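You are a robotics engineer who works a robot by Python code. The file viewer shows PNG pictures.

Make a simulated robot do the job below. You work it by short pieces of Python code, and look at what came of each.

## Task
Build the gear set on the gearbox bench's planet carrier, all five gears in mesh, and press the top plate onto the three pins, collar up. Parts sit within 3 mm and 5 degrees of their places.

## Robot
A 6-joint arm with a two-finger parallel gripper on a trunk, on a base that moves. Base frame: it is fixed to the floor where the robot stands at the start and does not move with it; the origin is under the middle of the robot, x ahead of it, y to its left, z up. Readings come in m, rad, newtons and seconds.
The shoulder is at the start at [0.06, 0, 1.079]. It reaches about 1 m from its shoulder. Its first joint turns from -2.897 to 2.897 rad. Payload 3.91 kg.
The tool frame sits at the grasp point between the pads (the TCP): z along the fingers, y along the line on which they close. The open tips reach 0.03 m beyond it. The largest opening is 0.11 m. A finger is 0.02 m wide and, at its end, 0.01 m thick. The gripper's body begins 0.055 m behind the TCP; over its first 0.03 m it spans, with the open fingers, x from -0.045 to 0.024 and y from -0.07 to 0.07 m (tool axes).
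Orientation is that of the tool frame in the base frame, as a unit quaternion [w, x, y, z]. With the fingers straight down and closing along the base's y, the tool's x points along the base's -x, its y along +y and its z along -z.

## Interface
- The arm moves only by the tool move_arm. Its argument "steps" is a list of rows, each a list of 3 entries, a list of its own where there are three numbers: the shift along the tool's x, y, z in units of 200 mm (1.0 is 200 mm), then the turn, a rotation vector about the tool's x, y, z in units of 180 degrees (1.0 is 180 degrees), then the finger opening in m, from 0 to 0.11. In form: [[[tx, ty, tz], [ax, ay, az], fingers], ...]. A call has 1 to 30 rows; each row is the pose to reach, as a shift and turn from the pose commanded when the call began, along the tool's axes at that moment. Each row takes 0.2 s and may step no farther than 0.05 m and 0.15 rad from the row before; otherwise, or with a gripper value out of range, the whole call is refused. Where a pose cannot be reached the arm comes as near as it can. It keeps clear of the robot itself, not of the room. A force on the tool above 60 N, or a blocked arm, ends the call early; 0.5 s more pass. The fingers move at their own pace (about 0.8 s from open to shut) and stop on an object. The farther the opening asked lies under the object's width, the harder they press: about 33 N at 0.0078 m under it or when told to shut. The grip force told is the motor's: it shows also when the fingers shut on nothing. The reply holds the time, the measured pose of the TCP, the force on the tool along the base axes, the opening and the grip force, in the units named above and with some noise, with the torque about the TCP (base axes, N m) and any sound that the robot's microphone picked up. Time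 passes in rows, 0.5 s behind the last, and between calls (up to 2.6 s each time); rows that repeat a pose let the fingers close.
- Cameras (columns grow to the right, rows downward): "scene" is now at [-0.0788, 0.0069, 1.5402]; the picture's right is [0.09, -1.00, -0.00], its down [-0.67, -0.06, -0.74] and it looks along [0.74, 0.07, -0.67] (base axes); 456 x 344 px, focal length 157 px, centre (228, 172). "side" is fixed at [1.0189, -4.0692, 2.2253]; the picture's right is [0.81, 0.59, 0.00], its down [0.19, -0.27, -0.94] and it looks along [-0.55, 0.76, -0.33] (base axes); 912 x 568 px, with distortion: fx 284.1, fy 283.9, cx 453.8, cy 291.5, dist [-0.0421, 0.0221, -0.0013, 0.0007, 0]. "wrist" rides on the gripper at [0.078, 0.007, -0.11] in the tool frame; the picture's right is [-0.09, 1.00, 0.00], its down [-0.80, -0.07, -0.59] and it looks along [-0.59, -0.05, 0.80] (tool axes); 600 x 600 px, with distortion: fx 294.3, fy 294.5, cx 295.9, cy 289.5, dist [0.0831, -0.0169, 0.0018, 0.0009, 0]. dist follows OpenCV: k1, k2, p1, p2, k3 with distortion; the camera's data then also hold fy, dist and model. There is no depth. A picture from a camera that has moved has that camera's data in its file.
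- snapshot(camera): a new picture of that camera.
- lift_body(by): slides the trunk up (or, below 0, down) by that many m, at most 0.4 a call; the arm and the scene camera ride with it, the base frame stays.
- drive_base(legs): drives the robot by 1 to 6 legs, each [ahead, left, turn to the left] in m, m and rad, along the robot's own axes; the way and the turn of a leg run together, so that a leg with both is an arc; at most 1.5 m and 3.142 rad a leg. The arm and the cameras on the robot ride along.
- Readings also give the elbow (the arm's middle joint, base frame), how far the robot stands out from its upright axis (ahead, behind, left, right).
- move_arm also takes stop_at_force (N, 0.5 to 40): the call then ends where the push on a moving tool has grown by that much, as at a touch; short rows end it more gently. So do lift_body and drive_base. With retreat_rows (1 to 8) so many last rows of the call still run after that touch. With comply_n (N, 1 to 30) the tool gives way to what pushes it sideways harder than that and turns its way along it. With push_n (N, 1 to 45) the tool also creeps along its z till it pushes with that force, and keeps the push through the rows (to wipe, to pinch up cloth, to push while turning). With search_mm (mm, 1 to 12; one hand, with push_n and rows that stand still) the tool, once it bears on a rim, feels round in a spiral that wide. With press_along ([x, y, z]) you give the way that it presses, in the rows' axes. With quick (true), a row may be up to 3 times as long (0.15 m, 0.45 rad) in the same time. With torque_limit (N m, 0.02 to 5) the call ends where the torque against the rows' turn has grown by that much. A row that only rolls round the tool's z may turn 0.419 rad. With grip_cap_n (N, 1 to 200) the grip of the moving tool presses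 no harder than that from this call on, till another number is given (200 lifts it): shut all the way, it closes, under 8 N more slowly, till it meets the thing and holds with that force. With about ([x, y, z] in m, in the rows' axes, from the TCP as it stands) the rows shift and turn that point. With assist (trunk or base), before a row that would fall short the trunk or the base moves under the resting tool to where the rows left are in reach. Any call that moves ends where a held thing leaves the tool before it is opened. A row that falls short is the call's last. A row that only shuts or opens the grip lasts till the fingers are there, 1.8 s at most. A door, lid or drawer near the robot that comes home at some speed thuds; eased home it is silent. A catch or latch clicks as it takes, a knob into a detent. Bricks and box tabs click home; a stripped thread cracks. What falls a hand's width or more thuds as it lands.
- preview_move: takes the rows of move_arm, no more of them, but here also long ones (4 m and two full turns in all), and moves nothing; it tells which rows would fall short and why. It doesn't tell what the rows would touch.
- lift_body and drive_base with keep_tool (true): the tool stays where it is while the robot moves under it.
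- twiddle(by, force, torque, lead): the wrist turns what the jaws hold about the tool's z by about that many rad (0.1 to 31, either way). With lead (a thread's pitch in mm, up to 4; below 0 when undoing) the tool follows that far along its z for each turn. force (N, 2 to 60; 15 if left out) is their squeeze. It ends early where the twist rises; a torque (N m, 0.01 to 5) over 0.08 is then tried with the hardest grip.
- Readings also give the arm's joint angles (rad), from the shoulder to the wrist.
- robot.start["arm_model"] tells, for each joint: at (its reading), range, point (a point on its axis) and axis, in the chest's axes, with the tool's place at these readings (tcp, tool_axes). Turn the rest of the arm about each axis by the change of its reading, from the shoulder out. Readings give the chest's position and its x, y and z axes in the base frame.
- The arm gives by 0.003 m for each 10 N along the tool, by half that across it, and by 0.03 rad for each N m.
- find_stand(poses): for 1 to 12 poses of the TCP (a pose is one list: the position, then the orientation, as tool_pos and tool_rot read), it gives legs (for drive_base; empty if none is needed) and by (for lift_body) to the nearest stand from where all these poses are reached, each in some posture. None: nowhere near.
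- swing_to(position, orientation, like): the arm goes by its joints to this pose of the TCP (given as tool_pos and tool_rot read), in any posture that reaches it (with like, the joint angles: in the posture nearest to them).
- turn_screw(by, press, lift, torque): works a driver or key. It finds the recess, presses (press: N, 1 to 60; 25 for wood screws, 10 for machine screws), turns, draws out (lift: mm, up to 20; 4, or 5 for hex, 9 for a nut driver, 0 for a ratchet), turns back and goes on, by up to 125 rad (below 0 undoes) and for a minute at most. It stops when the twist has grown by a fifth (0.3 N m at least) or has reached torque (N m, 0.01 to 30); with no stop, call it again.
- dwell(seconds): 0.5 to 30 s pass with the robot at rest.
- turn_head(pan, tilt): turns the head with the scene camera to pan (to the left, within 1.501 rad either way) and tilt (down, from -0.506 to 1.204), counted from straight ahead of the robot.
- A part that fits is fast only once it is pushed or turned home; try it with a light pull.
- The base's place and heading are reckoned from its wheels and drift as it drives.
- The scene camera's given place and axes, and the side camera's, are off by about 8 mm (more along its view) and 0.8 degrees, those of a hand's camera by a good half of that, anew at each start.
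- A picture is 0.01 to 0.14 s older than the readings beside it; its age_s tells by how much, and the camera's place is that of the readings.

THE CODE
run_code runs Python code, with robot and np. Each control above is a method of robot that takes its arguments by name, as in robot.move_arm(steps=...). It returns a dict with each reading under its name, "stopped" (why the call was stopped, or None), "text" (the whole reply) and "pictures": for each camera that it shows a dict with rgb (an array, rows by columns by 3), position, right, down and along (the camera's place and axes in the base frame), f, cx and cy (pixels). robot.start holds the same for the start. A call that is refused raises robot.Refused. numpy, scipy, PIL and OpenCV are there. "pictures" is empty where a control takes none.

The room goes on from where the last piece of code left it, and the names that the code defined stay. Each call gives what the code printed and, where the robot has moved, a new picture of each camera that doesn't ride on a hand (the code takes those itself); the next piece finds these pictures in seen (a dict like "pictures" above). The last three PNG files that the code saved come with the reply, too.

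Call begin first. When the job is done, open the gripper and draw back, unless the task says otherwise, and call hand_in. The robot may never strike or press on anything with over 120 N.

Request:
begin()

```text
The code runs in /workdir/runs/start0.
time: 0.0
tool_pos: [0.2337, -0.4142, 1.2001]
tool_rot: [0.0, 0.0, 1.0, 0.0]
ft_force: [0.6, 0.3, 0.0]
torque: [-0.02, -0.01, 0.01]
gripper_width: 0.1101
gripper_force: 0.1
joint angles: [1.028, 0.332, 0.0, 1.37, 0.0, 1.442, -1.028]
elbow: [0.1075, -0.0789, 1.5031]
trunk travel left (down, up): [-0.494, 0.046]
robot x, y, heading: [0.001, 0.0005, -0.0]
stands out: [0.338, 0.28, 0.28, 0.485]
chest position: [0.0, -0.0006, 1.079]
chest axes: [[1.0, 0.0, -0.0001], [0.0, 1.0, 0.0011], [0.0001, -0.0011, 1.0]]
head pan, tilt: [0.094, 0.731]
at 0 s; pictures: scene, side
```

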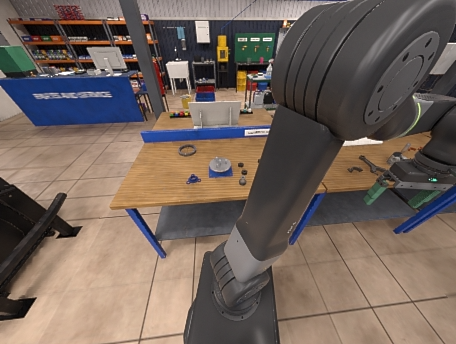

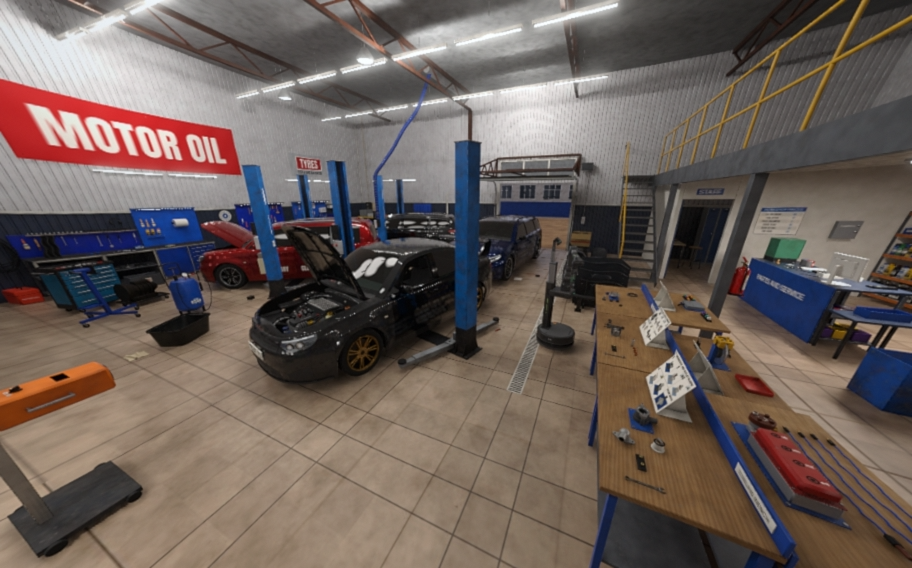

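```python
import cv2, json
from PIL import Image
s=robot.start
for k,v in s.items():
    if k!='pictures': print(k, v)
for k,p in s['pictures'].items():
    print(k,{a:b for a,b in p.items() if a!='rgb'})
im=Image.fromarray(s['pictures']['scene']['rgb']).crop((130,110,310,220)).resize((1260,770),Image.BICUBIC); im.save('a.png')
r=robot.snapshot(camera='wrist')
print(r.keys()); p=r['pictures']['wrist']; print({a:b for a,b in p.items() if a!='rgb'})
Image.fromarray(p['rgb']).save('w.png')
```

```text
stopped None
text time: 0.0
tool_pos: [0.2337, -0.4142, 1.2001]
tool_rot: [0.0, 0.0, 1.0, 0.0]
ft_force: [0.6, 0.3, 0.0]
torque: [-0.02, -0.01, 0.01]
gripper_width: 0.1101
gripper_force: 0.1
joint angles: [1.028, 0.332, 0.0, 1.37, 0.0, 1.442, -1.028]
elbow: [0.1075, -0.0789, 1.5031]
trunk travel left (down, up): [-0.494, 0.046]
robot x, y, heading: [0.001, 0.0005, -0.0]
stands out: [0.338, 0.28, 0.28, 0.485]
chest position: [0.0, -0.0006, 1.079]
chest axes: [[1.0, 0.0, -0.0001], [0.0, 1.0, 0.0011], [0.0001, -0.0011, 1.0]]
head pan, tilt: [0.094, 0.731]
time 0.0
tool_pos [0.2337, -0.4142, 1.2001]
tool_rot [0.0, 0.0, 1.0, 0.0]
ft_force [0.6, 0.3, 0.0]
torque [-0.02, -0.01, 0.01]
gripper_width 0.1101
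gripper_force 0.1
joint angles [1.028, 0.332, 0.0, 1.37, 0.0, 1.442, -1.028]
elbow [0.1075, -0.0789, 1.5031]
trunk travel left (down, up) [-0.494, 0.046]
robot x, y, heading [0.001, 0.0005, -0.0]
stands out [0.338, 0.28, 0.28, 0.485]
chest position [0.0, -0.0006, 1.079]
chest axes [[1.0, 0.0, -0.0001], [0.0, 1.0, 0.0011], [0.0001, -0.0011, 1.0]]
head pan, tilt [0.094, 0.731]
arm_model {'at': [1.02852, 0.33144, 0.0, 1.36939, -0.00017, 1.44094, -1.02852], 'range': [[-2.86234, 2.86234], [-1.46608, 2.05949], [0.0, 0.0], [0.03491, 2.6529], [-2.86234, 2.86234], [-2.00713, 2.00713], [-3.00197, 3.00197]], 'point': [[0.0599, 0.001, -0.1799], [0.0599, 0.0012, 0.0001], [0.0816, -0.0346, 0.1221], [0.1077, -0.0776, 0.4231], [0.1633, -0.17, 0.3587], [0.2328, -0.4116, 0.3273], [0.2328, -0.4117, 0.2573]], 'axis': [[0.0001, -0.0011, -1.0], [0.8566, 0.516, -0.0005], [0.0, 0.0, 0.0], [0.8566, 0.516, -0.0005], [0.5117, -0.8495, -0.1285], [0.8566, 0.516, -0.0006], [0.0, -0.0012, -1.0]], 'slides': [False, False, False, False, False, False, False], 'tcp': [0.2328, -0.4118, 0.1223], 'tool_axes': [[-1.0, 0.0, 0.0], [0.0, 1.0, -0.0012], [0.0, -0.0012, -1.0]]}
scene {'position': array([-0.0788,  0.0069,  1.5402]), 'right': array([ 0.0939, -0.9956, -0.0011]), 'down': array([-0.6655, -0.0619, -0.7438]), 'along': array([ 0.7404,  0.0706, -0.6684]), 'f': 157.1, 'cx': 228.0, 'cy': 172.0, 'age_s': 0.073}
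wrist {'position': array([ 0.1543, -0.408 ,  1.3093]), 'right': array([0.0854, 0.9963, 0.0012]), 'down': array([ 0.8017, -0.0695,  0.5937]), 'along': array([ 0.5916, -0.0498, -0.8046]), 'f': 294.3, 'cx': 295.9, 'cy': 289.5, 'fy': 294.5, 'dist': array([ 0.0831, -0.0169,  0.0018,  0.0009,  0.    ]), 'model': 'radial', 'age_s': 0.088}
side {'position': array([ 1.0189, -4.0692,  2.2253]), 'right': array([0.8097, 0.5869, 0.    ]), 'down': array([ 0.1946, -0.2685, -0.9434]), 'along': array([-0.5537,  0.7639, -0.3316]), 'f': 284.1, 'cx': 453.8, 'cy': 291.5, 'fy': 283.9, 'dist': array([-0.0421,  0.0221, -0.0013,  0.0007,  0.    ]), 'model': 'radial', 'age_s': 0.085}
dict_keys(['stopped', 'text', 'taken', 'pictures'])
{'position': array([ 0.1543, -0.408 ,  1.3093]), 'right': array([0.0854, 0.9963, 0.0012]), 'down': array([ 0.8017, -0.0695,  0.5937]), 'along': array([ 0.5916, -0.0498, -0.8046]), 'f': 294.3, 'cx': 295.9, 'cy': 289.5, 'fy': 294.5, 'dist': array([ 0.0831, -0.0169,  0.0018,  0.0009,  0.    ]), 'model': 'radial', 'age_s': 0.088}
at 0 s; pictures: a.png, w.png
```

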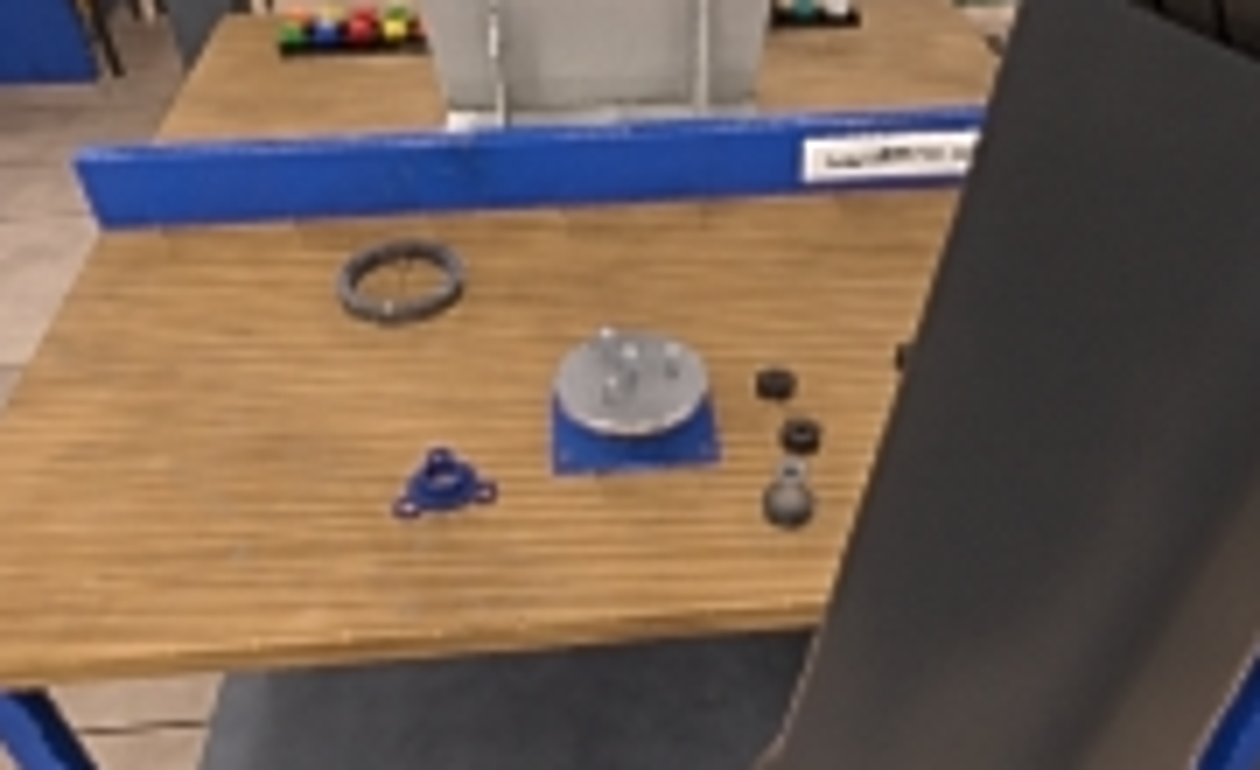

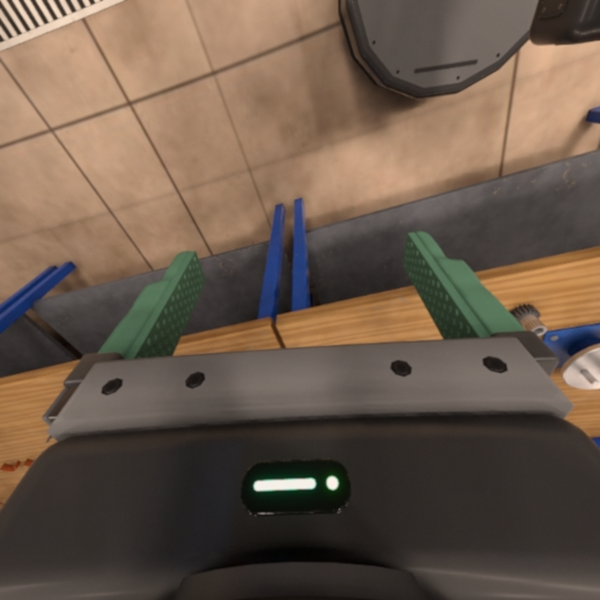

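```python
from scipy.spatial.transform import Rotation as Rot
import pickle, time
def q2R(q): return Rot.from_quat([q[1],q[2],q[3],q[0]]).as_matrix()
def R2q(R):
    q=Rot.from_matrix(R).as_quat(); return [q[3],q[0],q[1],q[2]]
def Kof(p): return np.array([[p['f'],0,p['cx']],[0,p.get('fy',p['f']),p['cy']],[0,0,1.]])
def Dof(p): return np.array(p.get('dist',np.zeros(5)),float)
def Rc(p):
    M=np.array([p['right'],p['down'],p['along']]).T
    u,_,v=np.linalg.svd(M); return u@v
def ray(p,uv):
    uv=np.array(uv,float).reshape(-1,1,2)
    n=cv2.undistortPointsIter(uv,Kof(p),Dof(p),None,None,(3,50,1e-9)).reshape(-1,2)
    d=np.c_[n,np.ones(len(n))]@Rc(p).T
    return d/np.linalg.norm(d,axis=1)[:,None]
def onz(p,uv,z):
    d=ray(p,uv); o=np.array(p['position']); t=(z-o[2])/d[:,2]
    return np.squeeze(o+d*t[:,None])
def proj(p,X):
    X=np.array(X,float).reshape(-1,3)
    c=(X-np.array(p['position']))@Rc(p)
    x=c[:,0]/c[:,2];y=c[:,1]/c[:,2];k1,k2,p1,p2,k3=Dof(p);r2=x*x+y*y
    g=1+k1*r2+k2*r2**2+k3*r2**3
    xd=x*g+2*p1*x*y+p2*(r2+2*x*x); yd=y*g+p1*(r2+2*y*y)+2*p2*x*y
    K=Kof(p)
    return np.c_[K[0,0]*xd+K[0,2],K[1,1]*yd+K[1,2]]
def tri(obs):
    A=np.zeros((3,3));b=np.zeros(3)
    for p,uv in obs:
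        d=ray(p,uv)[0];M=np.eye(3)-np.outer(d,d);A+=M;b+=M@np.array(p['position'])
    X=np.linalg.solve(A,b)
    return X,[np.round(proj(p,X)[0]-uv,1) for p,uv in obs]
np.set_printoptions(precision=4,suppress=True,linewidth=150)
sc=s['pictures']['scene']
print(tri([(sc,(220.3,164.5)),(p,(590,368))]))
for z in (0.7,0.75,0.8,0.85,0.9):
    print(z,onz(sc,[(220.3,164.5),(187,150),(193,179),(242,181),(240,165),(111,208),(245,200),(144,142)],z)[:,:2].round(3).tolist())
print(r['text'],r['taken'])
```

```text
(array([0.6955, 0.1303, 0.9018]), [array([-0.,  0.]), array([0., 0.])])
0.7 [[0.94, 0.169], [1.127, 0.512], [0.748, 0.354], [0.761, -0.019], [0.949, 0.003], [0.441, 0.807], [0.584, -0.044], [1.227, 0.989]]
0.75 [[0.88, 0.16], [1.055, 0.482], [0.699, 0.333], [0.711, -0.017], [0.888, 0.004], [0.41, 0.759], [0.545, -0.041], [1.15, 0.931]]
0.8 [[0.819, 0.15], [0.983, 0.452], [0.649, 0.313], [0.661, -0.016], [0.827, 0.004], [0.379, 0.712], [0.505, -0.038], [1.072, 0.872]]
0.85 [[0.758, 0.14], [0.911, 0.422], [0.6, 0.292], [0.611, -0.014], [0.766, 0.004], [0.348, 0.664], [0.466, -0.035], [0.994, 0.814]]
0.9 [[0.698, 0.131], [0.84, 0.392], [0.551, 0.271], [0.561, -0.013], [0.704, 0.004], [0.317, 0.616], [0.426, -0.032], [0.916, 0.755]]
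taken
at 0 s; pictures: none, as the robot has not moved
```

```python
ST={'r':s,'g':0.11}
LOG=[]
def upd(r):
    if 'tool_pos' in r: ST['r']=r
    return r
def pose():
    r=ST['r']; return np.array(r['tool_pos']), q2R(r['tool_rot'])
def Rdown(yaw_deg=0,tilt_deg=0):
    R0=np.diag([-1.,1,-1])
    return Rot.from_euler('z',yaw_deg,degrees=True).as_matrix()@R0@Rot.from_euler('y',tilt_deg,degrees=True).as_matrix()
def brief(r):
    R=q2R(r['tool_rot']); yaw=np.degrees(np.arctan2(-R[1,0],-R[0,0]))
    print('t',r['time'],'pos',r['tool_pos'],'yaw %.2f'%yaw,'z',R[:,2].round(3),'F',r['ft_force'],'T',r['torque'],'w',r['gripper_width'],'gf',r['gripper_force'],'stop',r['stopped'])
    known=('time:','tool_pos','tool_rot','ft_force','torque:','gripper_','joint angles','elbow','trunk travel','robot x','stands out','chest','head pan')
    for l in r['text'].split('\n'):
        if not l.startswith(known): print('   >',l)
def rows_to(P,R,g,step=0.04,astep=0.12,P0=None,R0=None):
    if P0 is None: P0,R0=pose()
    d=R0.T@(np.array(P)-P0); rv=Rot.from_matrix(R0.T@R).as_rotvec()
    n=int(max(1,np.ceil(np.linalg.norm(d)/step),np.ceil(np.linalg.norm(rv)/astep)))
    return [[(d*i/n/0.2).tolist(),(rv*i/n/np.pi).tolist(),g] for i in range(1,n+1)]
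def goto(P,R=None,g=None,step=0.04,astep=0.12,hold=0,quiet=False,**kw):
    if R is None: R=pose()[1]
    if g is None: g=ST['g']
    ST['g']=g
    while True:
        rows=rows_to(P,R,g,step,astep)
        last=len(rows)+hold<=30
        rows=rows+[rows[-1]]*hold if last else rows[:min(30,len(rows)-1)]
        r=upd(robot.move_arm(steps=rows,**kw))
        if last or r['stopped']: break
    if not quiet or r['stopped']: brief(r)
    return r
PICS={}
def snap(name,cam='wrist',save=True):
    r=robot.snapshot(camera=cam); p=r['pictures'][cam]; p=dict(p)
    p['tp'],p['tR']=pose(); PICS[name]=p
    if save: Image.fromarray(p['rgb']).save(name+'.png')
    return p
def crop(p,box,scale,name):
    im=Image.fromarray(p['rgb']).crop(box); im=im.resize((int(im.width*scale),int(im.height*scale)),Image.BICUBIC); im.save(name); return im
print(robot.preview_move(steps=rows_to([0.55,0.13,1.2],Rdown(0),0.11))['text'])
r=goto([0.55,0.13,1.2],Rdown(0))
print(r['text'])
p=snap('w1')
```

```text
every row is in reach
t 4.5 pos [0.5493, 0.1318, 1.202] yaw -0.00 z [ 0.    -0.002 -1.   ] F [0.7, -0.1, -1.1] T [0.02, -0.03, -0.01] w 0.1101 gf 0.1 stop None
   > joints allow a turn about the tool's z of: [2.618, -3.316]
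time: 4.5
tool_pos: [0.5493, 0.1318, 1.202]
tool_rot: [0.0, 0.0, 1.0, -0.001]
ft_force: [0.7, -0.1, -1.1]
torque: [0.02, -0.03, -0.01]
gripper_width: 0.1101
gripper_force: 0.1
joint angles: [-0.391, 0.461, 0.0, 1.192, 0.002, 1.489, 0.391]
elbow: [0.1943, 0.053, 1.4868]
joints allow a turn about the tool's z of: [2.618, -3.316]
trunk travel left (down, up): [-0.494, 0.046]
robot x, y, heading: [0.001, 0.0005, -0.0]
stands out: [0.596, 0.28, 0.28, 0.28]
chest position: [-0.0005, 0.0007, 1.0788]
chest axes: [[1.0, 0.0, -0.001], [0.0, 1.0, -0.0005], [0.001, 0.0005, 1.0]]
head pan, tilt: [0.094, 0.731]
at 4 s; pictures: scene, side, w1.png
```

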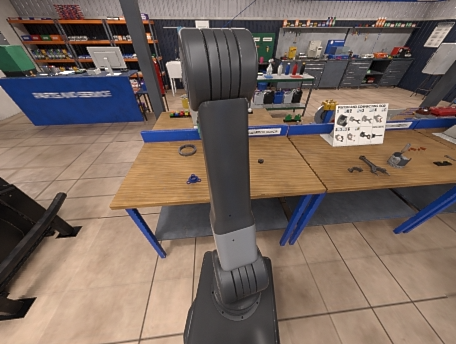

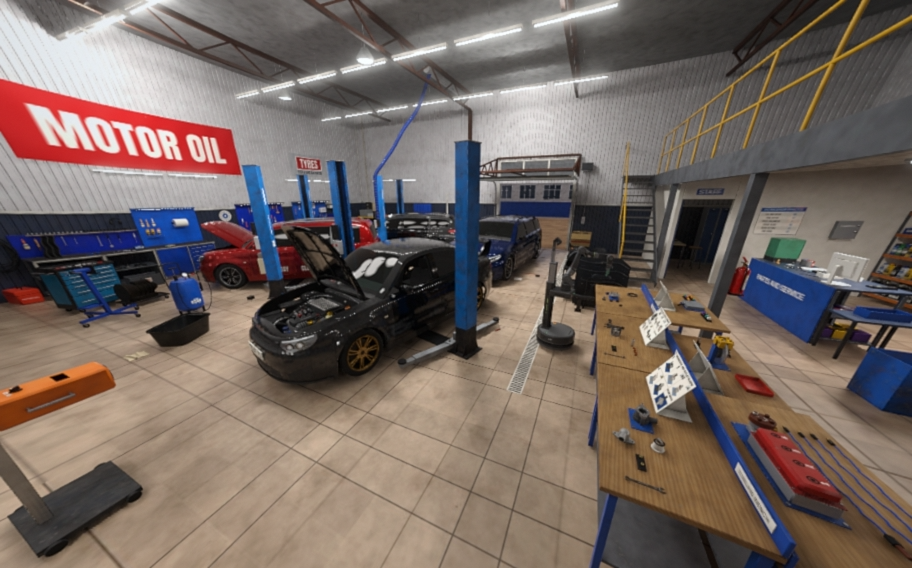

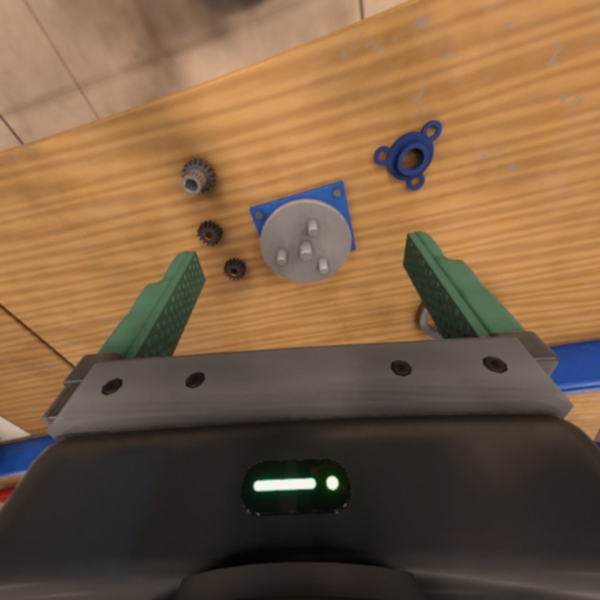

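```python
w1=PICS['w1']; sc2=seen['scene']
crop(w1,(160,100,460,320),4,'a.png')
print('planetA',tri([(sc,(240.7,164.8)),(w1,(235,268))]))
print('planetB',tri([(sc,(244.3,172.2)),(w1,(210,233))]))
print('plate',tri([(sc,(193.3,179)),(w1,(411,158))]))
for z in (0.85,0.87):
    print(z,onz(w1,[(0,152),(410,0),(306,240),(235,268),(210,233),(411,158),(198,176)],z))
    print(z,onz(sc2,[(260.5,161),(187,150),(111,208),(325,191)],z))
```

```text
planetA (array([0.7428, 0.003 , 0.8673]), [array([-0.6,  0.4]), array([-2. ,  1.5])])
planetB (array([ 0.6734, -0.0231,  0.8653]), [array([-0.5,  0.3]), array([-1.8,  1.3])])
plate (array([0.5863, 0.2868, 0.8648]), [array([-0.4, -0.1]), array([-2. ,  0.3])])
0.85 [[ 0.5383 -0.276   0.85  ]
 [ 0.4302  0.2671  0.85  ]
 [ 0.7051  0.136   0.85  ]
 [ 0.7505  0.002   0.85  ]
 [ 0.6782 -0.025   0.85  ]
 [ 0.5901  0.2945  0.85  ]
 [ 0.5865 -0.0179  0.85  ]]
0.85 [[ 0.8241 -0.1383  0.85  ]
 [ 0.91    0.4225  0.85  ]
 [ 0.3476  0.6641  0.85  ]
 [ 0.5751 -0.4935  0.85  ]]
0.87 [[ 0.5354 -0.258   0.87  ]
 [ 0.432   0.2615  0.87  ]
 [ 0.6949  0.1361  0.87  ]
 [ 0.7383  0.0079  0.87  ]
 [ 0.6692 -0.0179  0.87  ]
 [ 0.5849  0.2877  0.87  ]
 [ 0.5815 -0.0111  0.87  ]]
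0.87 [[ 0.798  -0.134   0.87  ]
 [ 0.8814  0.4105  0.87  ]
 [ 0.3353  0.6452  0.87  ]
 [ 0.5561 -0.4789  0.87  ]]
at 4 s; pictures: a.png
```

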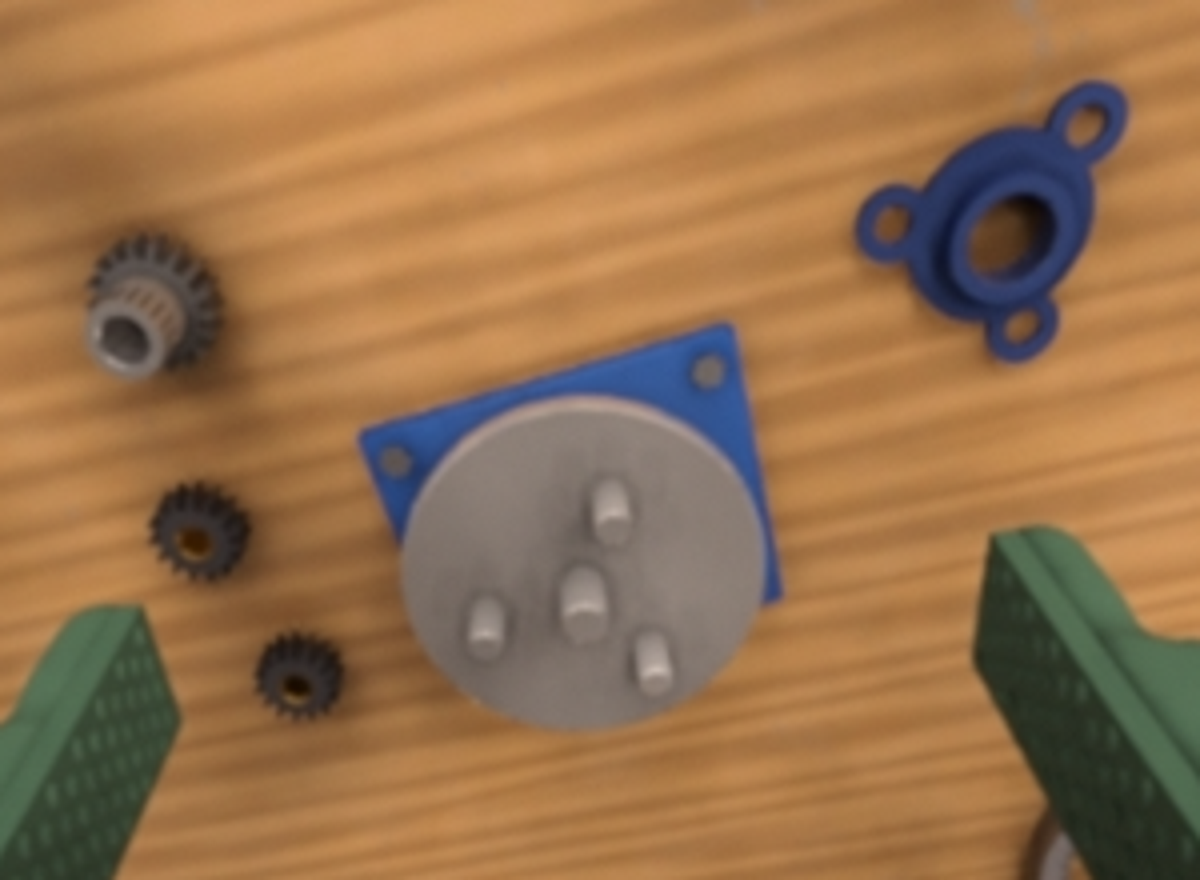

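```python
r=goto([0.45,0.0,1.2],Rdown(0))
r=upd(robot.drive_base(legs=[[0,0,0.195],[0.145,0.05,0]]))
print(r['text'])
p=snap('w2')
```

```text
t 6.4 pos [0.4483, -0.0001, 1.1978] yaw -0.00 z [ 0.    -0.002 -1.   ] F [0.3, -0.1, 0.0] T [-0.03, 0.02, -0.02] w 0.1101 gf 0.1 stop None
   > joints allow a turn about the tool's z of: [2.793, -3.142]
time: 8.8
tool_pos: [0.5744, 0.1645, 1.1979]
tool_rot: [-0.001, -0.097, 0.995, 0.0]
ft_force: [0.1, 0.0, -0.1]
torque: [-0.03, 0.02, -0.03]
gripper_width: 0.1101
gripper_force: 0.1
joint angles: [-0.168, 0.202, 0.0, 1.531, 0.002, 1.408, 0.168]
elbow: [0.2268, 0.1015, 1.5099]
trunk travel left (down, up): [-0.494, 0.046]
robot x, y, heading: [0.134, 0.077, 0.195]
stands out: [0.496, 0.28, 0.28, 0.28]
chest position: [0.1323, 0.0776, 1.079]
chest axes: [[0.9813, 0.1924, -0.0007], [-0.1924, 0.9813, -0.0001], [0.0007, 0.0003, 1.0]]
head pan, tilt: [0.094, 0.731]
at 9 s; pictures: scene, side, w2.png
```

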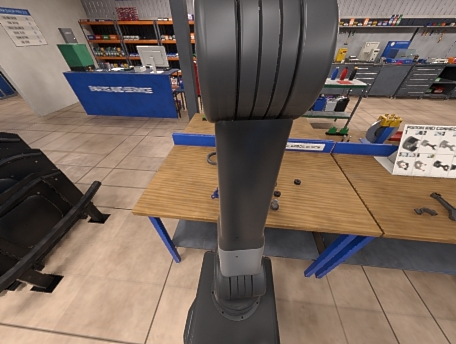

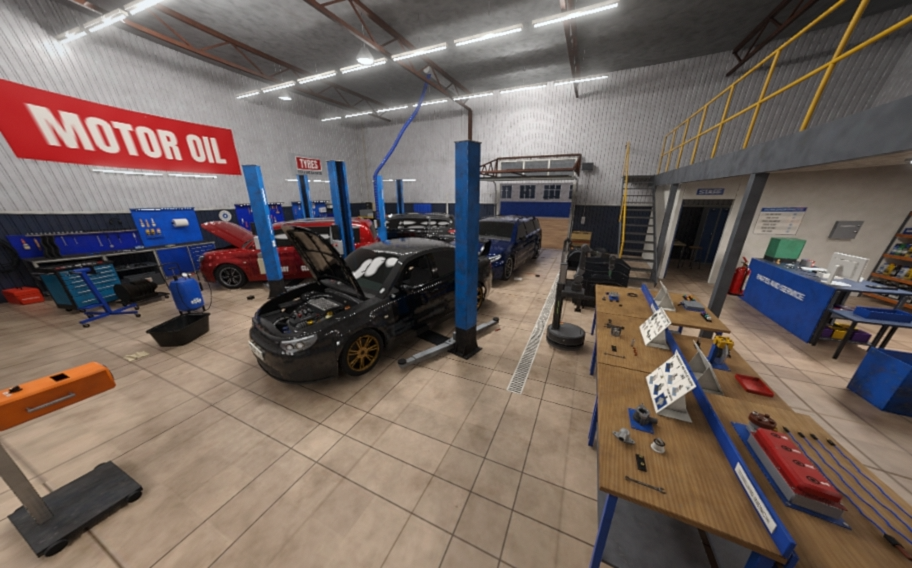

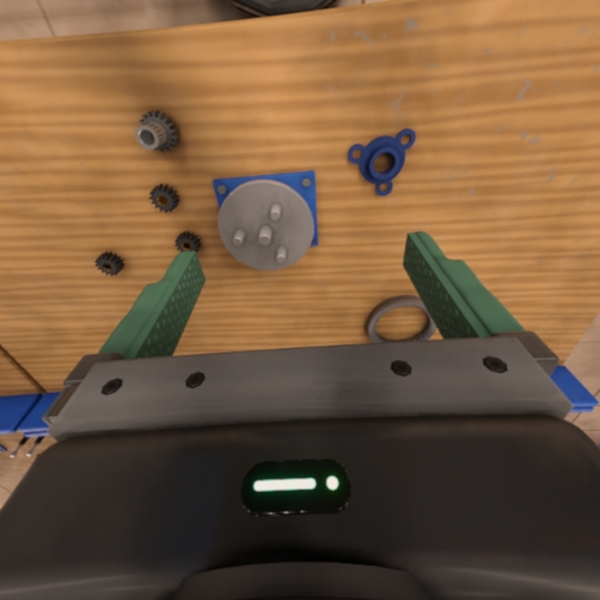

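```python
w2=PICS['w2']
print(tri([(w1,(306,251.5)),(w2,(265,236))]))
print(onz(w2,[(266,225)],0.89), onz(w2,[(188,242),(165,198),(110,264),(159,131),(382,160),(402,322)],0.865))
C=np.array([0.69,0.137,0.89])
def view(name,T,yaw,tilt=0,off=(0.03,0,0.11),hold=3,g=0.11):
    R=Rdown(yaw,tilt); P=np.array(T)-R@np.array(off)
    r=goto(P,R,g=g,hold=hold,quiet=True)
    r=upd(robot.dwell(seconds=0.5))
    p=snap(name,save=False); print(name,r['tool_pos'],r['joint angles'])
    return p
def sheet(names,fn,box=(0,0,600,380),cols=3,scale=1):
    ims=[np.array(Image.fromarray(PICS[n]['rgb']).crop(box).resize((int((box[2]-box[0])*scale),int((box[3]-box[1])*scale)),Image.BICUBIC)) for n in names]
    while len(ims)%cols: ims.append(ims[0]*0)
    Image.fromarray(np.vstack([np.hstack(ims[i:i+cols]) for i in range(0,len(ims),cols)])).save(fn)
view('c0',C,11)
view('c1',C,56)
view('c2',C,101)
sheet(['c0','c1','c2'],'a.png')
crop(PICS['c0'],(150,20,450,320),4,'b.png')
```

```text
(array([0.6827, 0.1345, 0.9323]), [array([-0.5,  0.6]), array([ 0.6, -0.5])])
[0.6864 0.1318 0.89  ] [[ 0.7422  0.0037  0.865 ]
 [ 0.6718 -0.0213  0.865 ]
 [ 0.7997 -0.1309  0.865 ]
 [ 0.5831 -0.0138  0.865 ]
 [ 0.5853  0.2871  0.865 ]
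 [ 0.8789  0.4122  0.865 ]]
c0 [0.7194, 0.1436, 0.9992] [-0.031, 0.719, 0.0, 1.4, 0.002, 1.023, 0.031]
c1 [0.7062, 0.1623, 1.001] [-0.07, 0.696, 0.0, 1.436, 0.003, 1.007, -0.712]
c2 [0.6843, 0.1661, 1.0014] [-0.093, 0.66, 0.0, 1.508, -0.003, 0.972, -1.475]
at 17 s; pictures: scene, side, a.png, b.png
```

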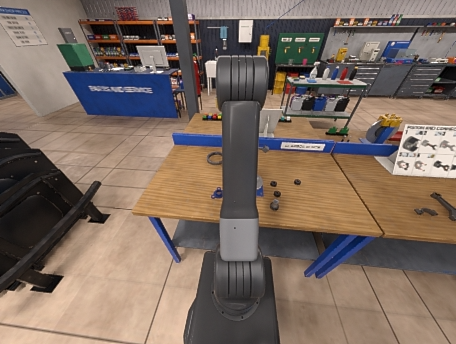

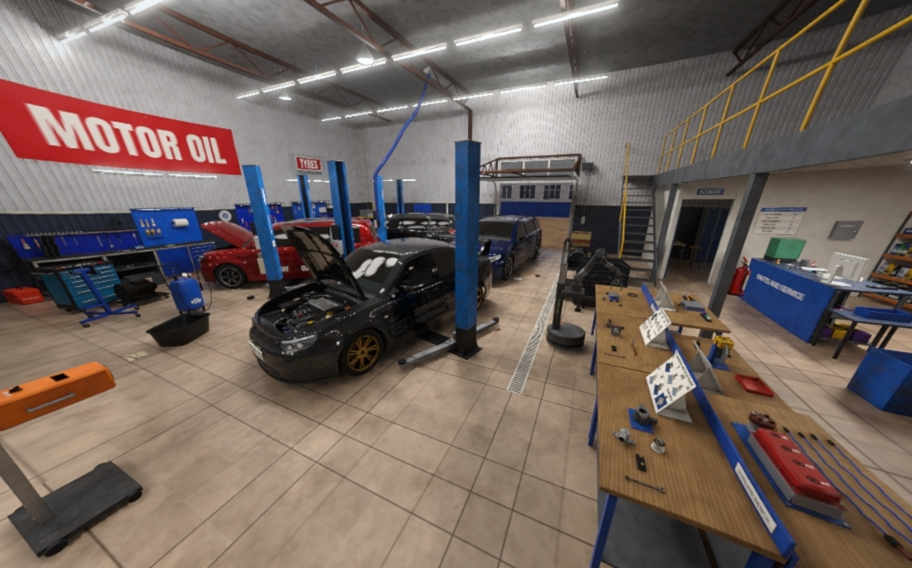

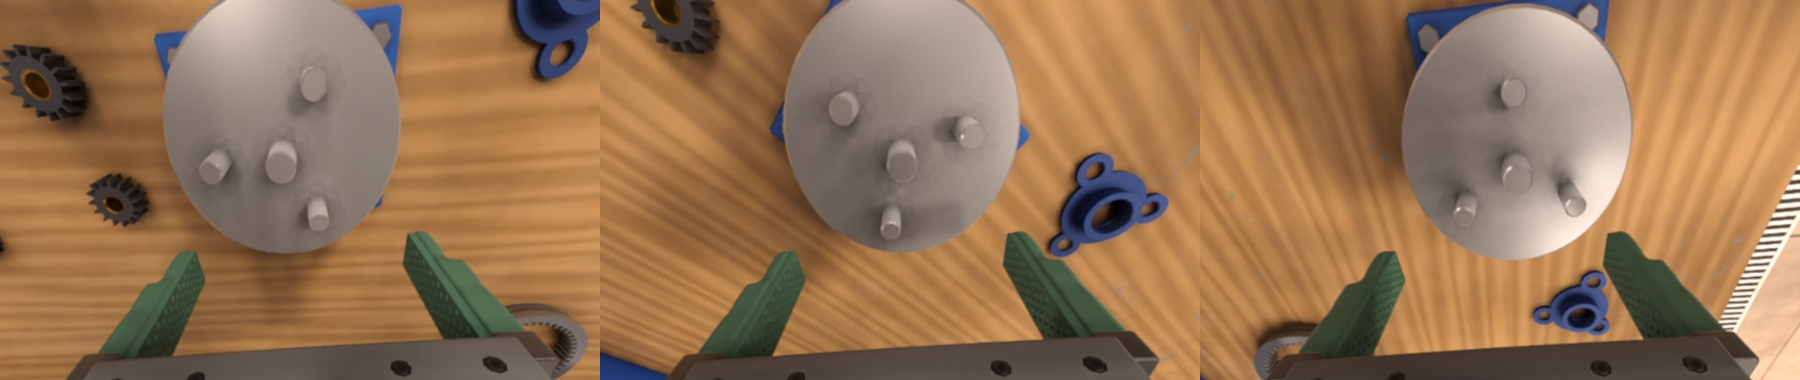

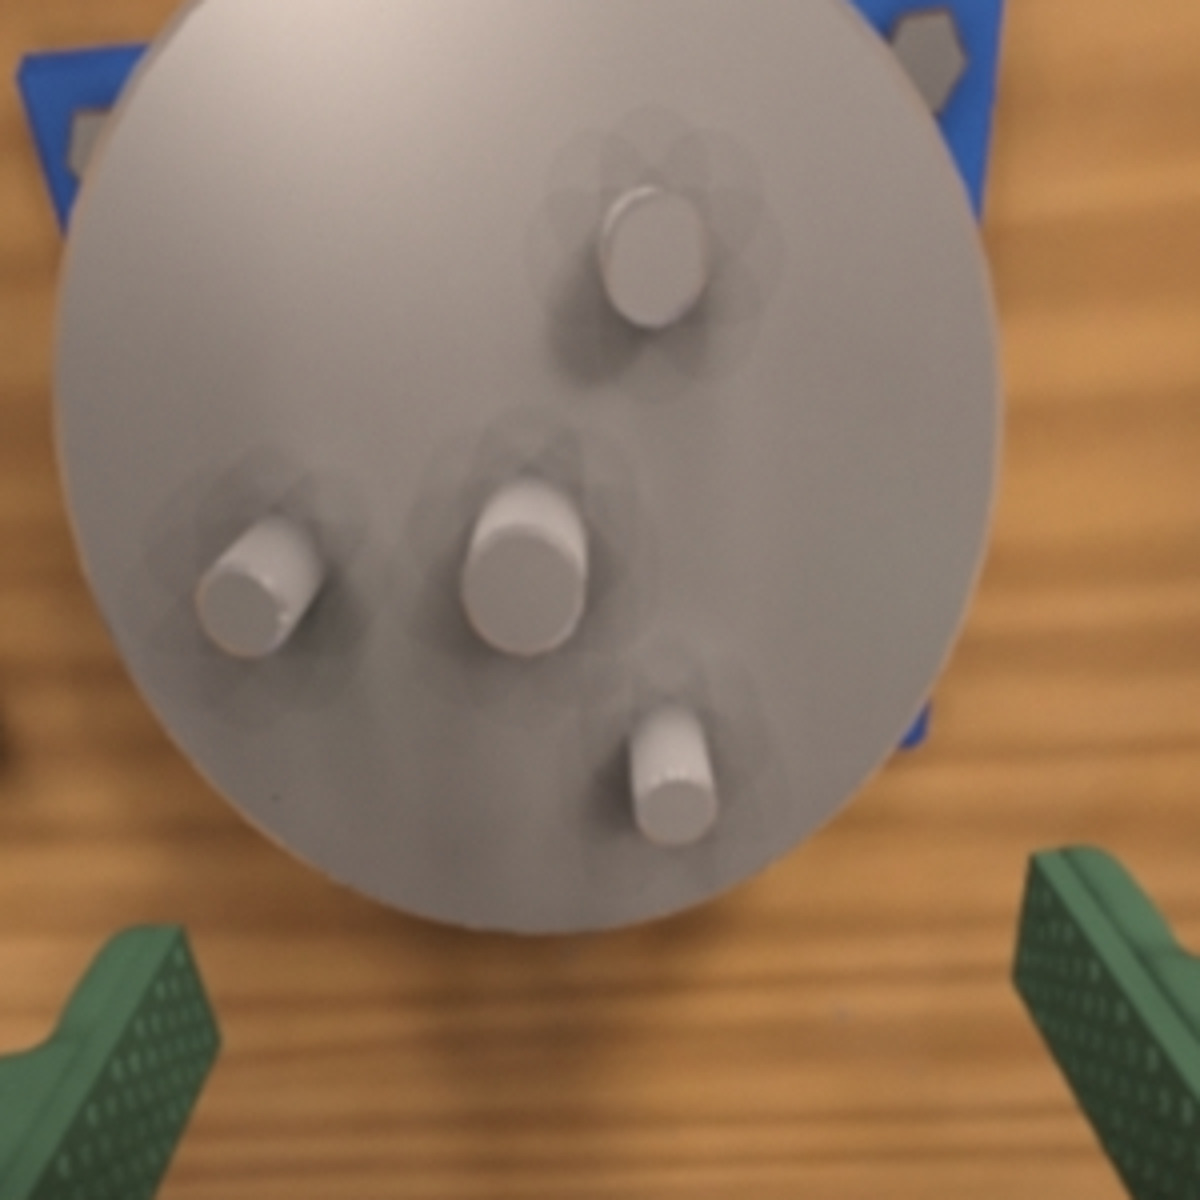

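```python
for i in range(5):
    r=upd(robot.dwell(seconds=0.5)); p=snap('t',save=False)
    P,R=pose()
    print(r['tool_pos'],r['tool_rot'],r['ft_force'],p['position'],p['along'],p['right'],R.T@(p['position']-P), r['chest position'])
for n in ['w1','w2','c0','c1','c2']:
    p=PICS[n]; print(n,p['tR'].T@(p['position']-p['tp']),p['tR'].T@p['along'],p['tR'].T@p['right'])
```

```text
[0.6843, 0.1661, 1.0014] [0.0, 0.772, -0.636, 0.002] [-0.5, 0.0, 0.0] [0.692  0.0899 1.1096] [-0.059   0.5895 -0.8057] [-0.9949 -0.1013 -0.0013] [ 0.0766  0.0068 -0.108 ] [0.1326, 0.078, 1.0776]
[0.6843, 0.1661, 1.0014] [0.0, 0.772, -0.636, 0.002] [0.1, -0.3, -0.8] [0.692  0.0899 1.1096] [-0.059   0.5895 -0.8057] [-0.9949 -0.1013 -0.0013] [ 0.0766  0.0068 -0.108 ] [0.1326, 0.078, 1.0776]
[0.6843, 0.1661, 1.0014] [0.0, 0.772, -0.636, 0.002] [-1.0, -0.2, -0.3] [0.692  0.0899 1.1096] [-0.059   0.5895 -0.8057] [-0.9949 -0.1013 -0.0013] [ 0.0766  0.0068 -0.108 ] [0.1326, 0.078, 1.0776]
[0.6843, 0.1661, 1.0014] [0.0, 0.772, -0.636, 0.002] [-1.1, 0.8, -0.4] [0.692  0.0899 1.1096] [-0.059   0.5895 -0.8057] [-0.9949 -0.1012 -0.0013] [ 0.0766  0.0068 -0.108 ] [0.1326, 0.078, 1.0776]
[0.6843, 0.1661, 1.0014] [0.0, 0.772, -0.636, 0.002] [-0.7, -0.9, 0.9] [0.692  0.0899 1.1096] [-0.0589  0.5895 -0.8057] [-0.9949 -0.1012 -0.0013] [ 0.0766  0.0068 -0.108 ] [0.1326, 0.078, 1.0776]
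w1 [ 0.0783  0.0067 -0.1089] [-0.591  -0.0497  0.8051] [-0.0879  0.9961 -0.0029]
w2 [ 0.079   0.0079 -0.1102] [-0.5929 -0.0525  0.8036] [-0.0888  0.996  -0.0005]
c0 [ 0.0789  0.0074 -0.1096] [-0.5928 -0.0518  0.8036] [-0.0889  0.996  -0.0013]
c1 [ 0.0781  0.0058 -0.1094] [-0.5915 -0.0515  0.8047] [-0.0866  0.9962  0.0002]
c2 [ 0.0766  0.0068 -0.108 ] [-0.5924 -0.0529  0.804 ] [-0.091   0.9959 -0.0015]
at 20 s; pictures: scene, side
```

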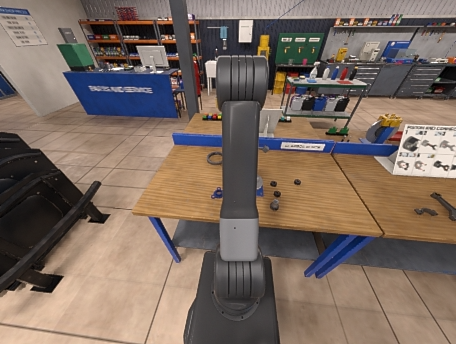

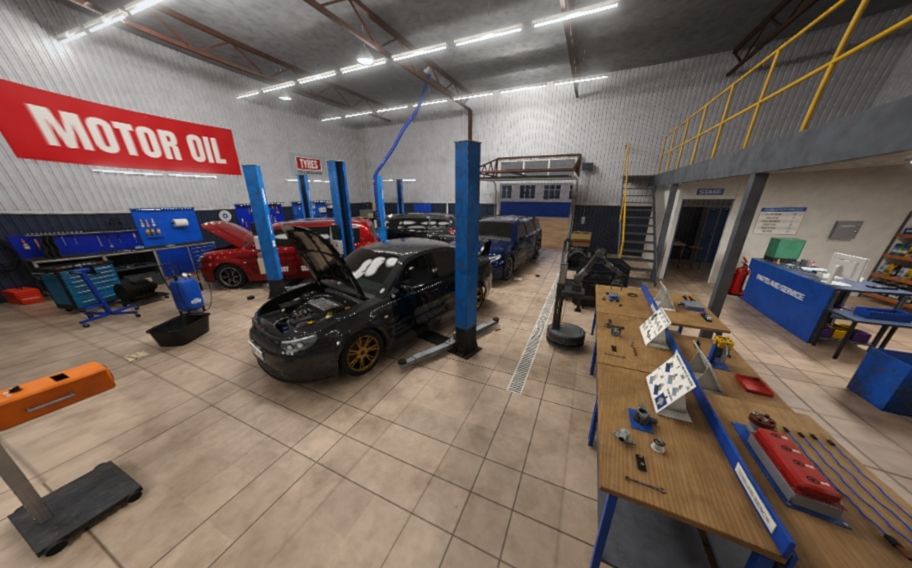

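```python
C=np.array([0.686,0.133,0.90])
view('c3',C,146,off=(0.0,0,0.11))
view('c4',C,56,off=(0.0,0,0.16))
view('c5',C,-34,off=(0.0,0,0.11))
view('c6',C,-79,off=(0.0,0,0.11))
view('c7',C,-124,off=(0.0,0,0.11))
view('c8',C,11,tilt=-25,off=(0.0,0,0.11))
view('c9',C,11,tilt=20,off=(0.0,0,0.11))
view('c10',C,11,off=(0.0,0,0.085))
sheet(['c%d'%i for i in range(3,11)],'a.png')
```

```text
c3 [0.6854, 0.1324, 1.0088] [-0.026, 0.644, 0.0, 1.504, -0.002, 0.995, -2.325]
c4 [0.6863, 0.1343, 1.0593] [-0.026, 0.572, 0.0, 1.45, 0.0, 1.117, -0.763]
c5 [0.6863, 0.1325, 1.01] [-0.024, 0.641, 0.0, 1.506, 0.0, 0.991, 0.812]
c6 [0.6857, 0.1318, 1.0109] [-0.024, 0.639, 0.0, 1.508, 0.002, 0.991, 1.595]
c7 [0.6848, 0.1328, 1.0097] [-0.026, 0.642, 0.0, 1.504, 0.002, 0.997, 2.389]
c8 [0.6411, 0.1252, 0.9992] [-0.038, 0.476, 0.0, 1.932, -0.058, 0.295, 0.086]
c9 [0.7246, 0.1398, 1.004] [-0.019, 0.866, 0.0, 1.141, 0.009, 1.482, 0.016]
c10 [0.685, 0.1328, 0.986] [-0.026, 0.679, 0.0, 1.527, -0.002, 0.939, 0.035]
at 45 s; pictures: scene, side, a.png
```

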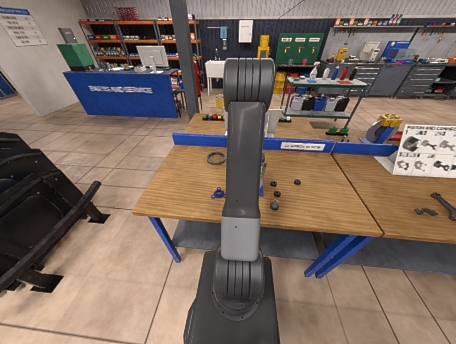

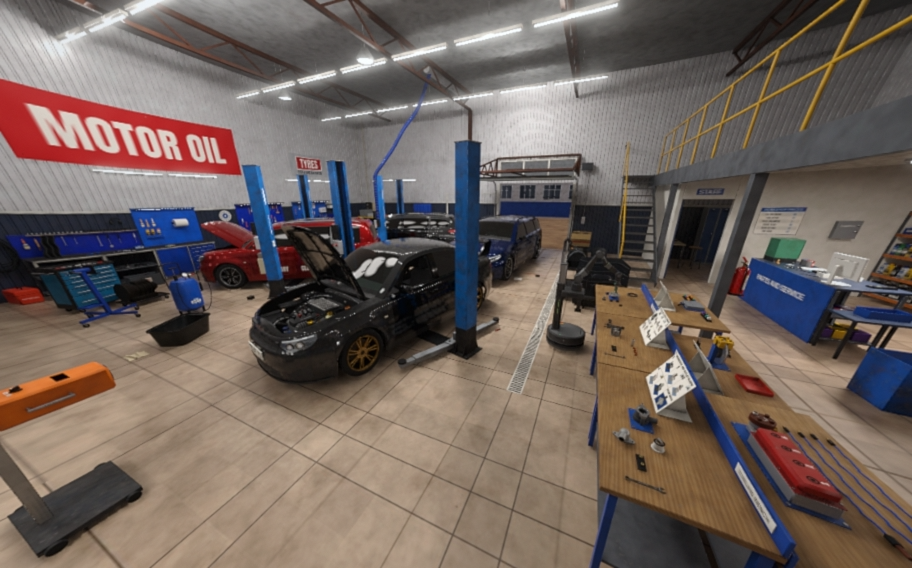

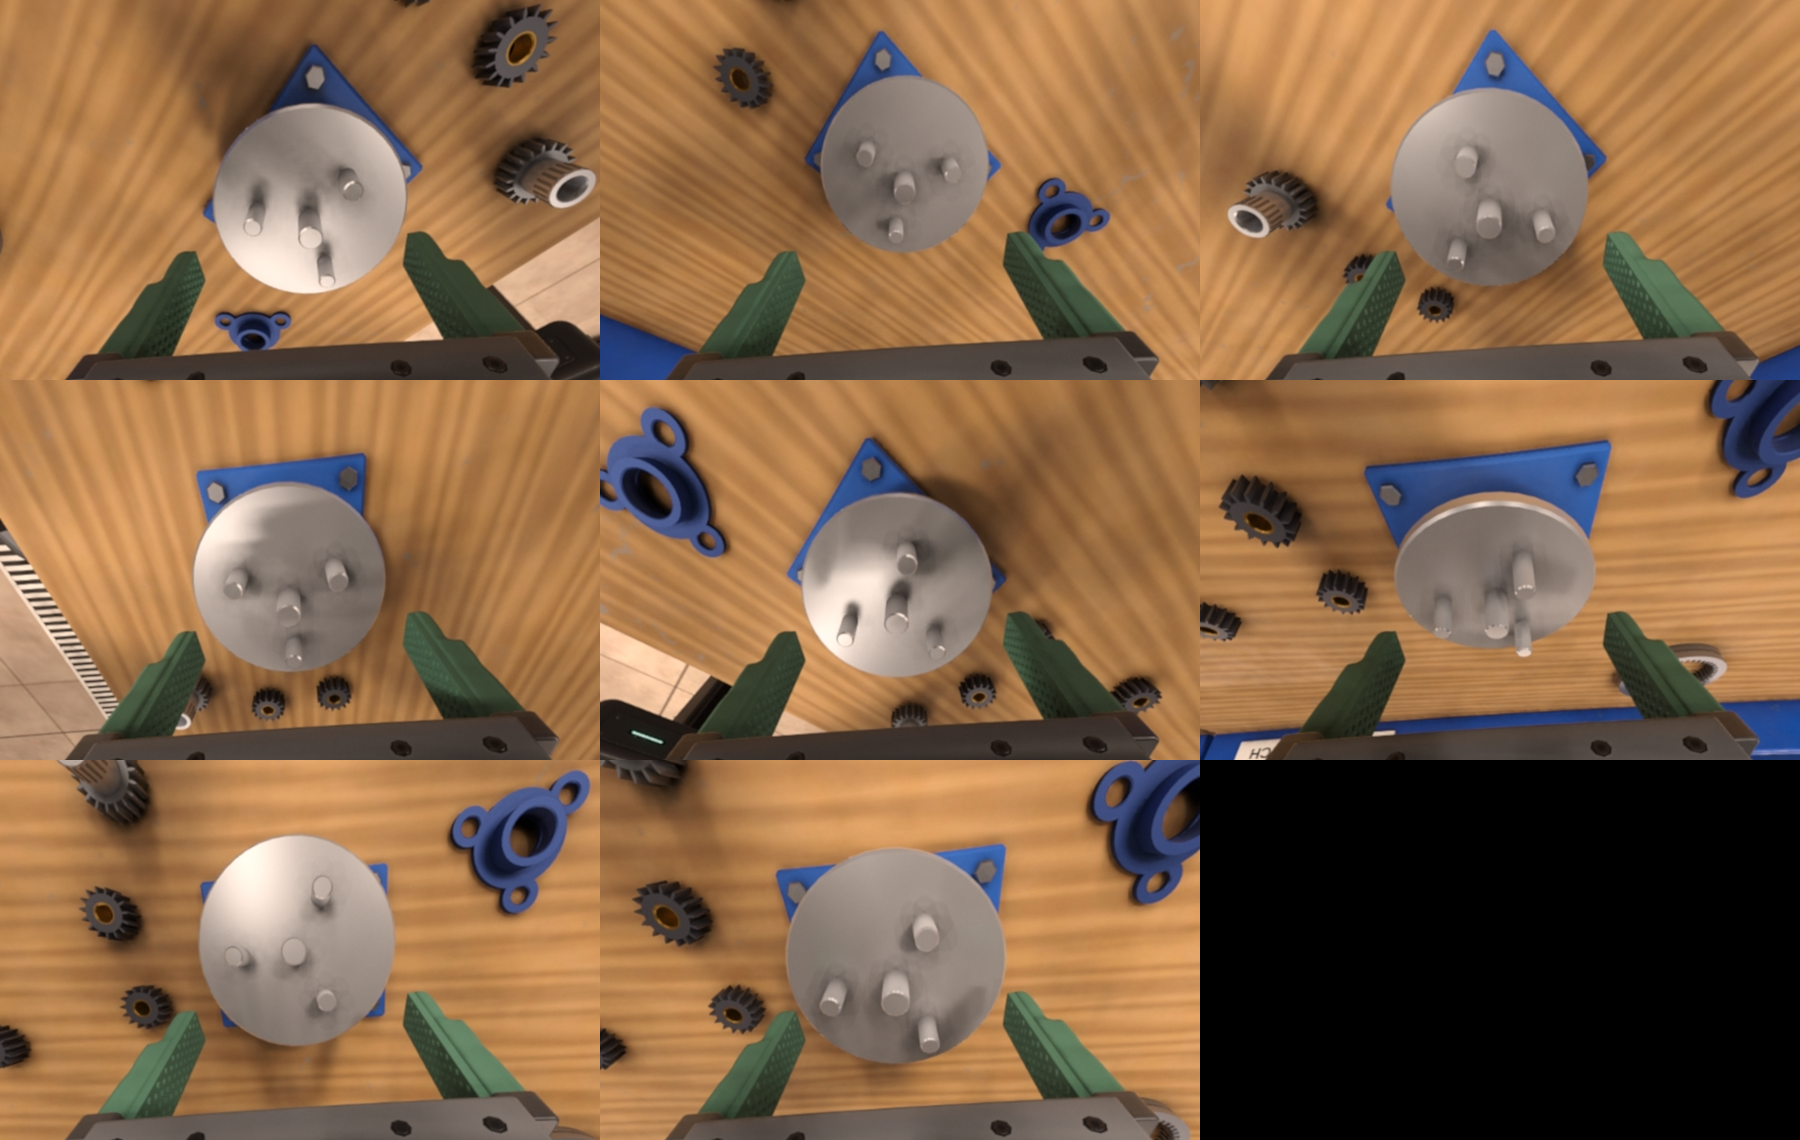

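```python
from scipy.optimize import least_squares
from scipy.ndimage import map_coordinates, gaussian_filter, gaussian_filter1d
names=['c%d'%i for i in range(11)]
HE=np.zeros(6)
def cor(p,he=None):
    he=HE if he is None else he
    R=Rc(p); q={k:v for k,v in p.items()}
    q['position']=np.array(p['position'])+R@he[:3]
    R2=R@Rot.from_rotvec(he[3:6]).as_matrix()
    q['right'],q['down'],q['along']=R2.T
    return q
def ortho(p,c,z,half=0.08,res=0.0002):
    n=int(round(2*half/res)); a=(np.arange(n)-n/2+0.5)*res
    # image up = +x, image right = -y
    X=c[0]-a[:,None]+0*a[None,:]; Y=c[1]-a[None,:]+0*a[:,None]
    uv=proj(p,np.c_[X.ravel(),Y.ravel(),np.full(n*n,z)]).astype(np.float32)
    return cv2.remap(p['rgb'],uv[:,0].reshape(n,n),uv[:,1].reshape(n,n),cv2.INTER_CUBIC)
# finger/body mask (fingers open)
def gmask(p):
    im=p['rgb'].astype(float)
    m=(im[...,1]>im[...,0]+8)&(im[...,1]>im[...,2]+2)
    m=cv2.dilate(cv2.morphologyEx(m.astype(np.uint8),cv2.MORPH_OPEN,np.ones((3,3))),np.ones((13,13)))>0
    m[332:]=True
    return m
def edge(p,X,Xo,chan,w=6,minc=10):
    # X points on edge, Xo slightly outward points
    u=proj(p,X); n=proj(p,Xo)-u; n/=np.linalg.norm(n,axis=1)[:,None]
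    t=np.arange(-w,w+0.01,0.25)
    S=u[:,None,:]+n[:,None,:]*t[None,:,None]
    v=map_coordinates(chan,[S[...,1],S[...,0]],order=1,mode='nearest')
    g=gaussian_filter1d(v,3,axis=1,order=1)*4
    k=np.argmax(g,axis=1); i=np.arange(len(k)); kk=np.clip(k,1,len(t)-2)
    a,b,c=g[i,kk-1],g[i,kk],g[i,kk+1]
    d=t[kk]+0.25*0.5*(a-c)/np.where(np.abs(a-2*b+c)>1e-9,a-2*b+c,-1)
    ok=(k>1)&(k<len(t)-2)&(b>minc)&(u[:,0]>w+1)&(u[:,0]<598-w)&(u[:,1]>w+1)&(u[:,1]<598-w)
    return u+n*d[:,None],ok
def circ(c,r,z,th): return np.c_[c[0]+r*np.cos(th),c[1]+r*np.sin(th),np.full(len(th),z)]
# rough: triangulate centre pin top and a bolt
print(tri([(PICS['c0'],(281,167)),(PICS['c2'],(317,176)),(PICS['c3'],(310,237)),(PICS['c9'],(294,192)),(PICS['c10'],(295,242))]))
print(tri([(PICS['c0'],(381,36)),(PICS['c8'],(386,95)),(PICS['c10'],(387,112))]))
print(tri([(PICS['c3'],(315,77)),(PICS['c2'],(228,38))]))
for z in (0.89,0.895,0.9,0.905):
    for n,pts in (('c9',[(199,180),(394,180),(297,75),(297,286)]),('c8',[(195,195),(394,195),(294,122),(290,268)])):
        X=onz(PICS[n],pts,z); print(z,n,(X[0]+X[1])/2,(X[2]+X[3])/2,np.linalg.norm(X[2]-X[3]))
```

```text
(array([0.679 , 0.1318, 0.9555]), [array([-1.4, -1.8]), array([-3.4,  0.9]), array([-5.1,  0.1]), array([-0.5, -6.3]), array([-3.2,  0.7])])
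(array([0.6235, 0.1854, 0.8721]), [array([1. , 0.9]), array([1.5, 0.4]), array([-2.4, -0.9])])
(array([0.7326, 0.0806, 0.8796]), [array([-2.2,  2.1]), array([-0.1, -4.1])])
0.89 c9 [0.6725 0.1304 0.89  ] [0.681  0.1324 0.89  ] 0.1516603084344873
0.89 c8 [0.6906 0.1358 0.89  ] [0.7138 0.1347 0.89  ] 0.16142787934790293
0.895 c9 [0.6728 0.1306 0.895 ] [0.6811 0.1326 0.895 ] 0.14855251522886254
0.895 c8 [0.6858 0.1351 0.895 ] [0.7084 0.134  0.895 ] 0.15682354736422052
0.9 c9 [0.6731 0.1308 0.9   ] [0.6812 0.1327 0.9   ] 0.14544472202323777
0.9 c8 [0.6811 0.1344 0.9   ] [0.703  0.1333 0.9   ] 0.1522192153805382
0.905 c9 [0.6734 0.1309 0.905 ] [0.6813 0.1328 0.905 ] 0.14233692881761312
0.905 c8 [0.6763 0.1336 0.905 ] [0.6976 0.1326 0.905 ] 0.1476148833968559
at 45 s; pictures: none, as the robot has not moved
```

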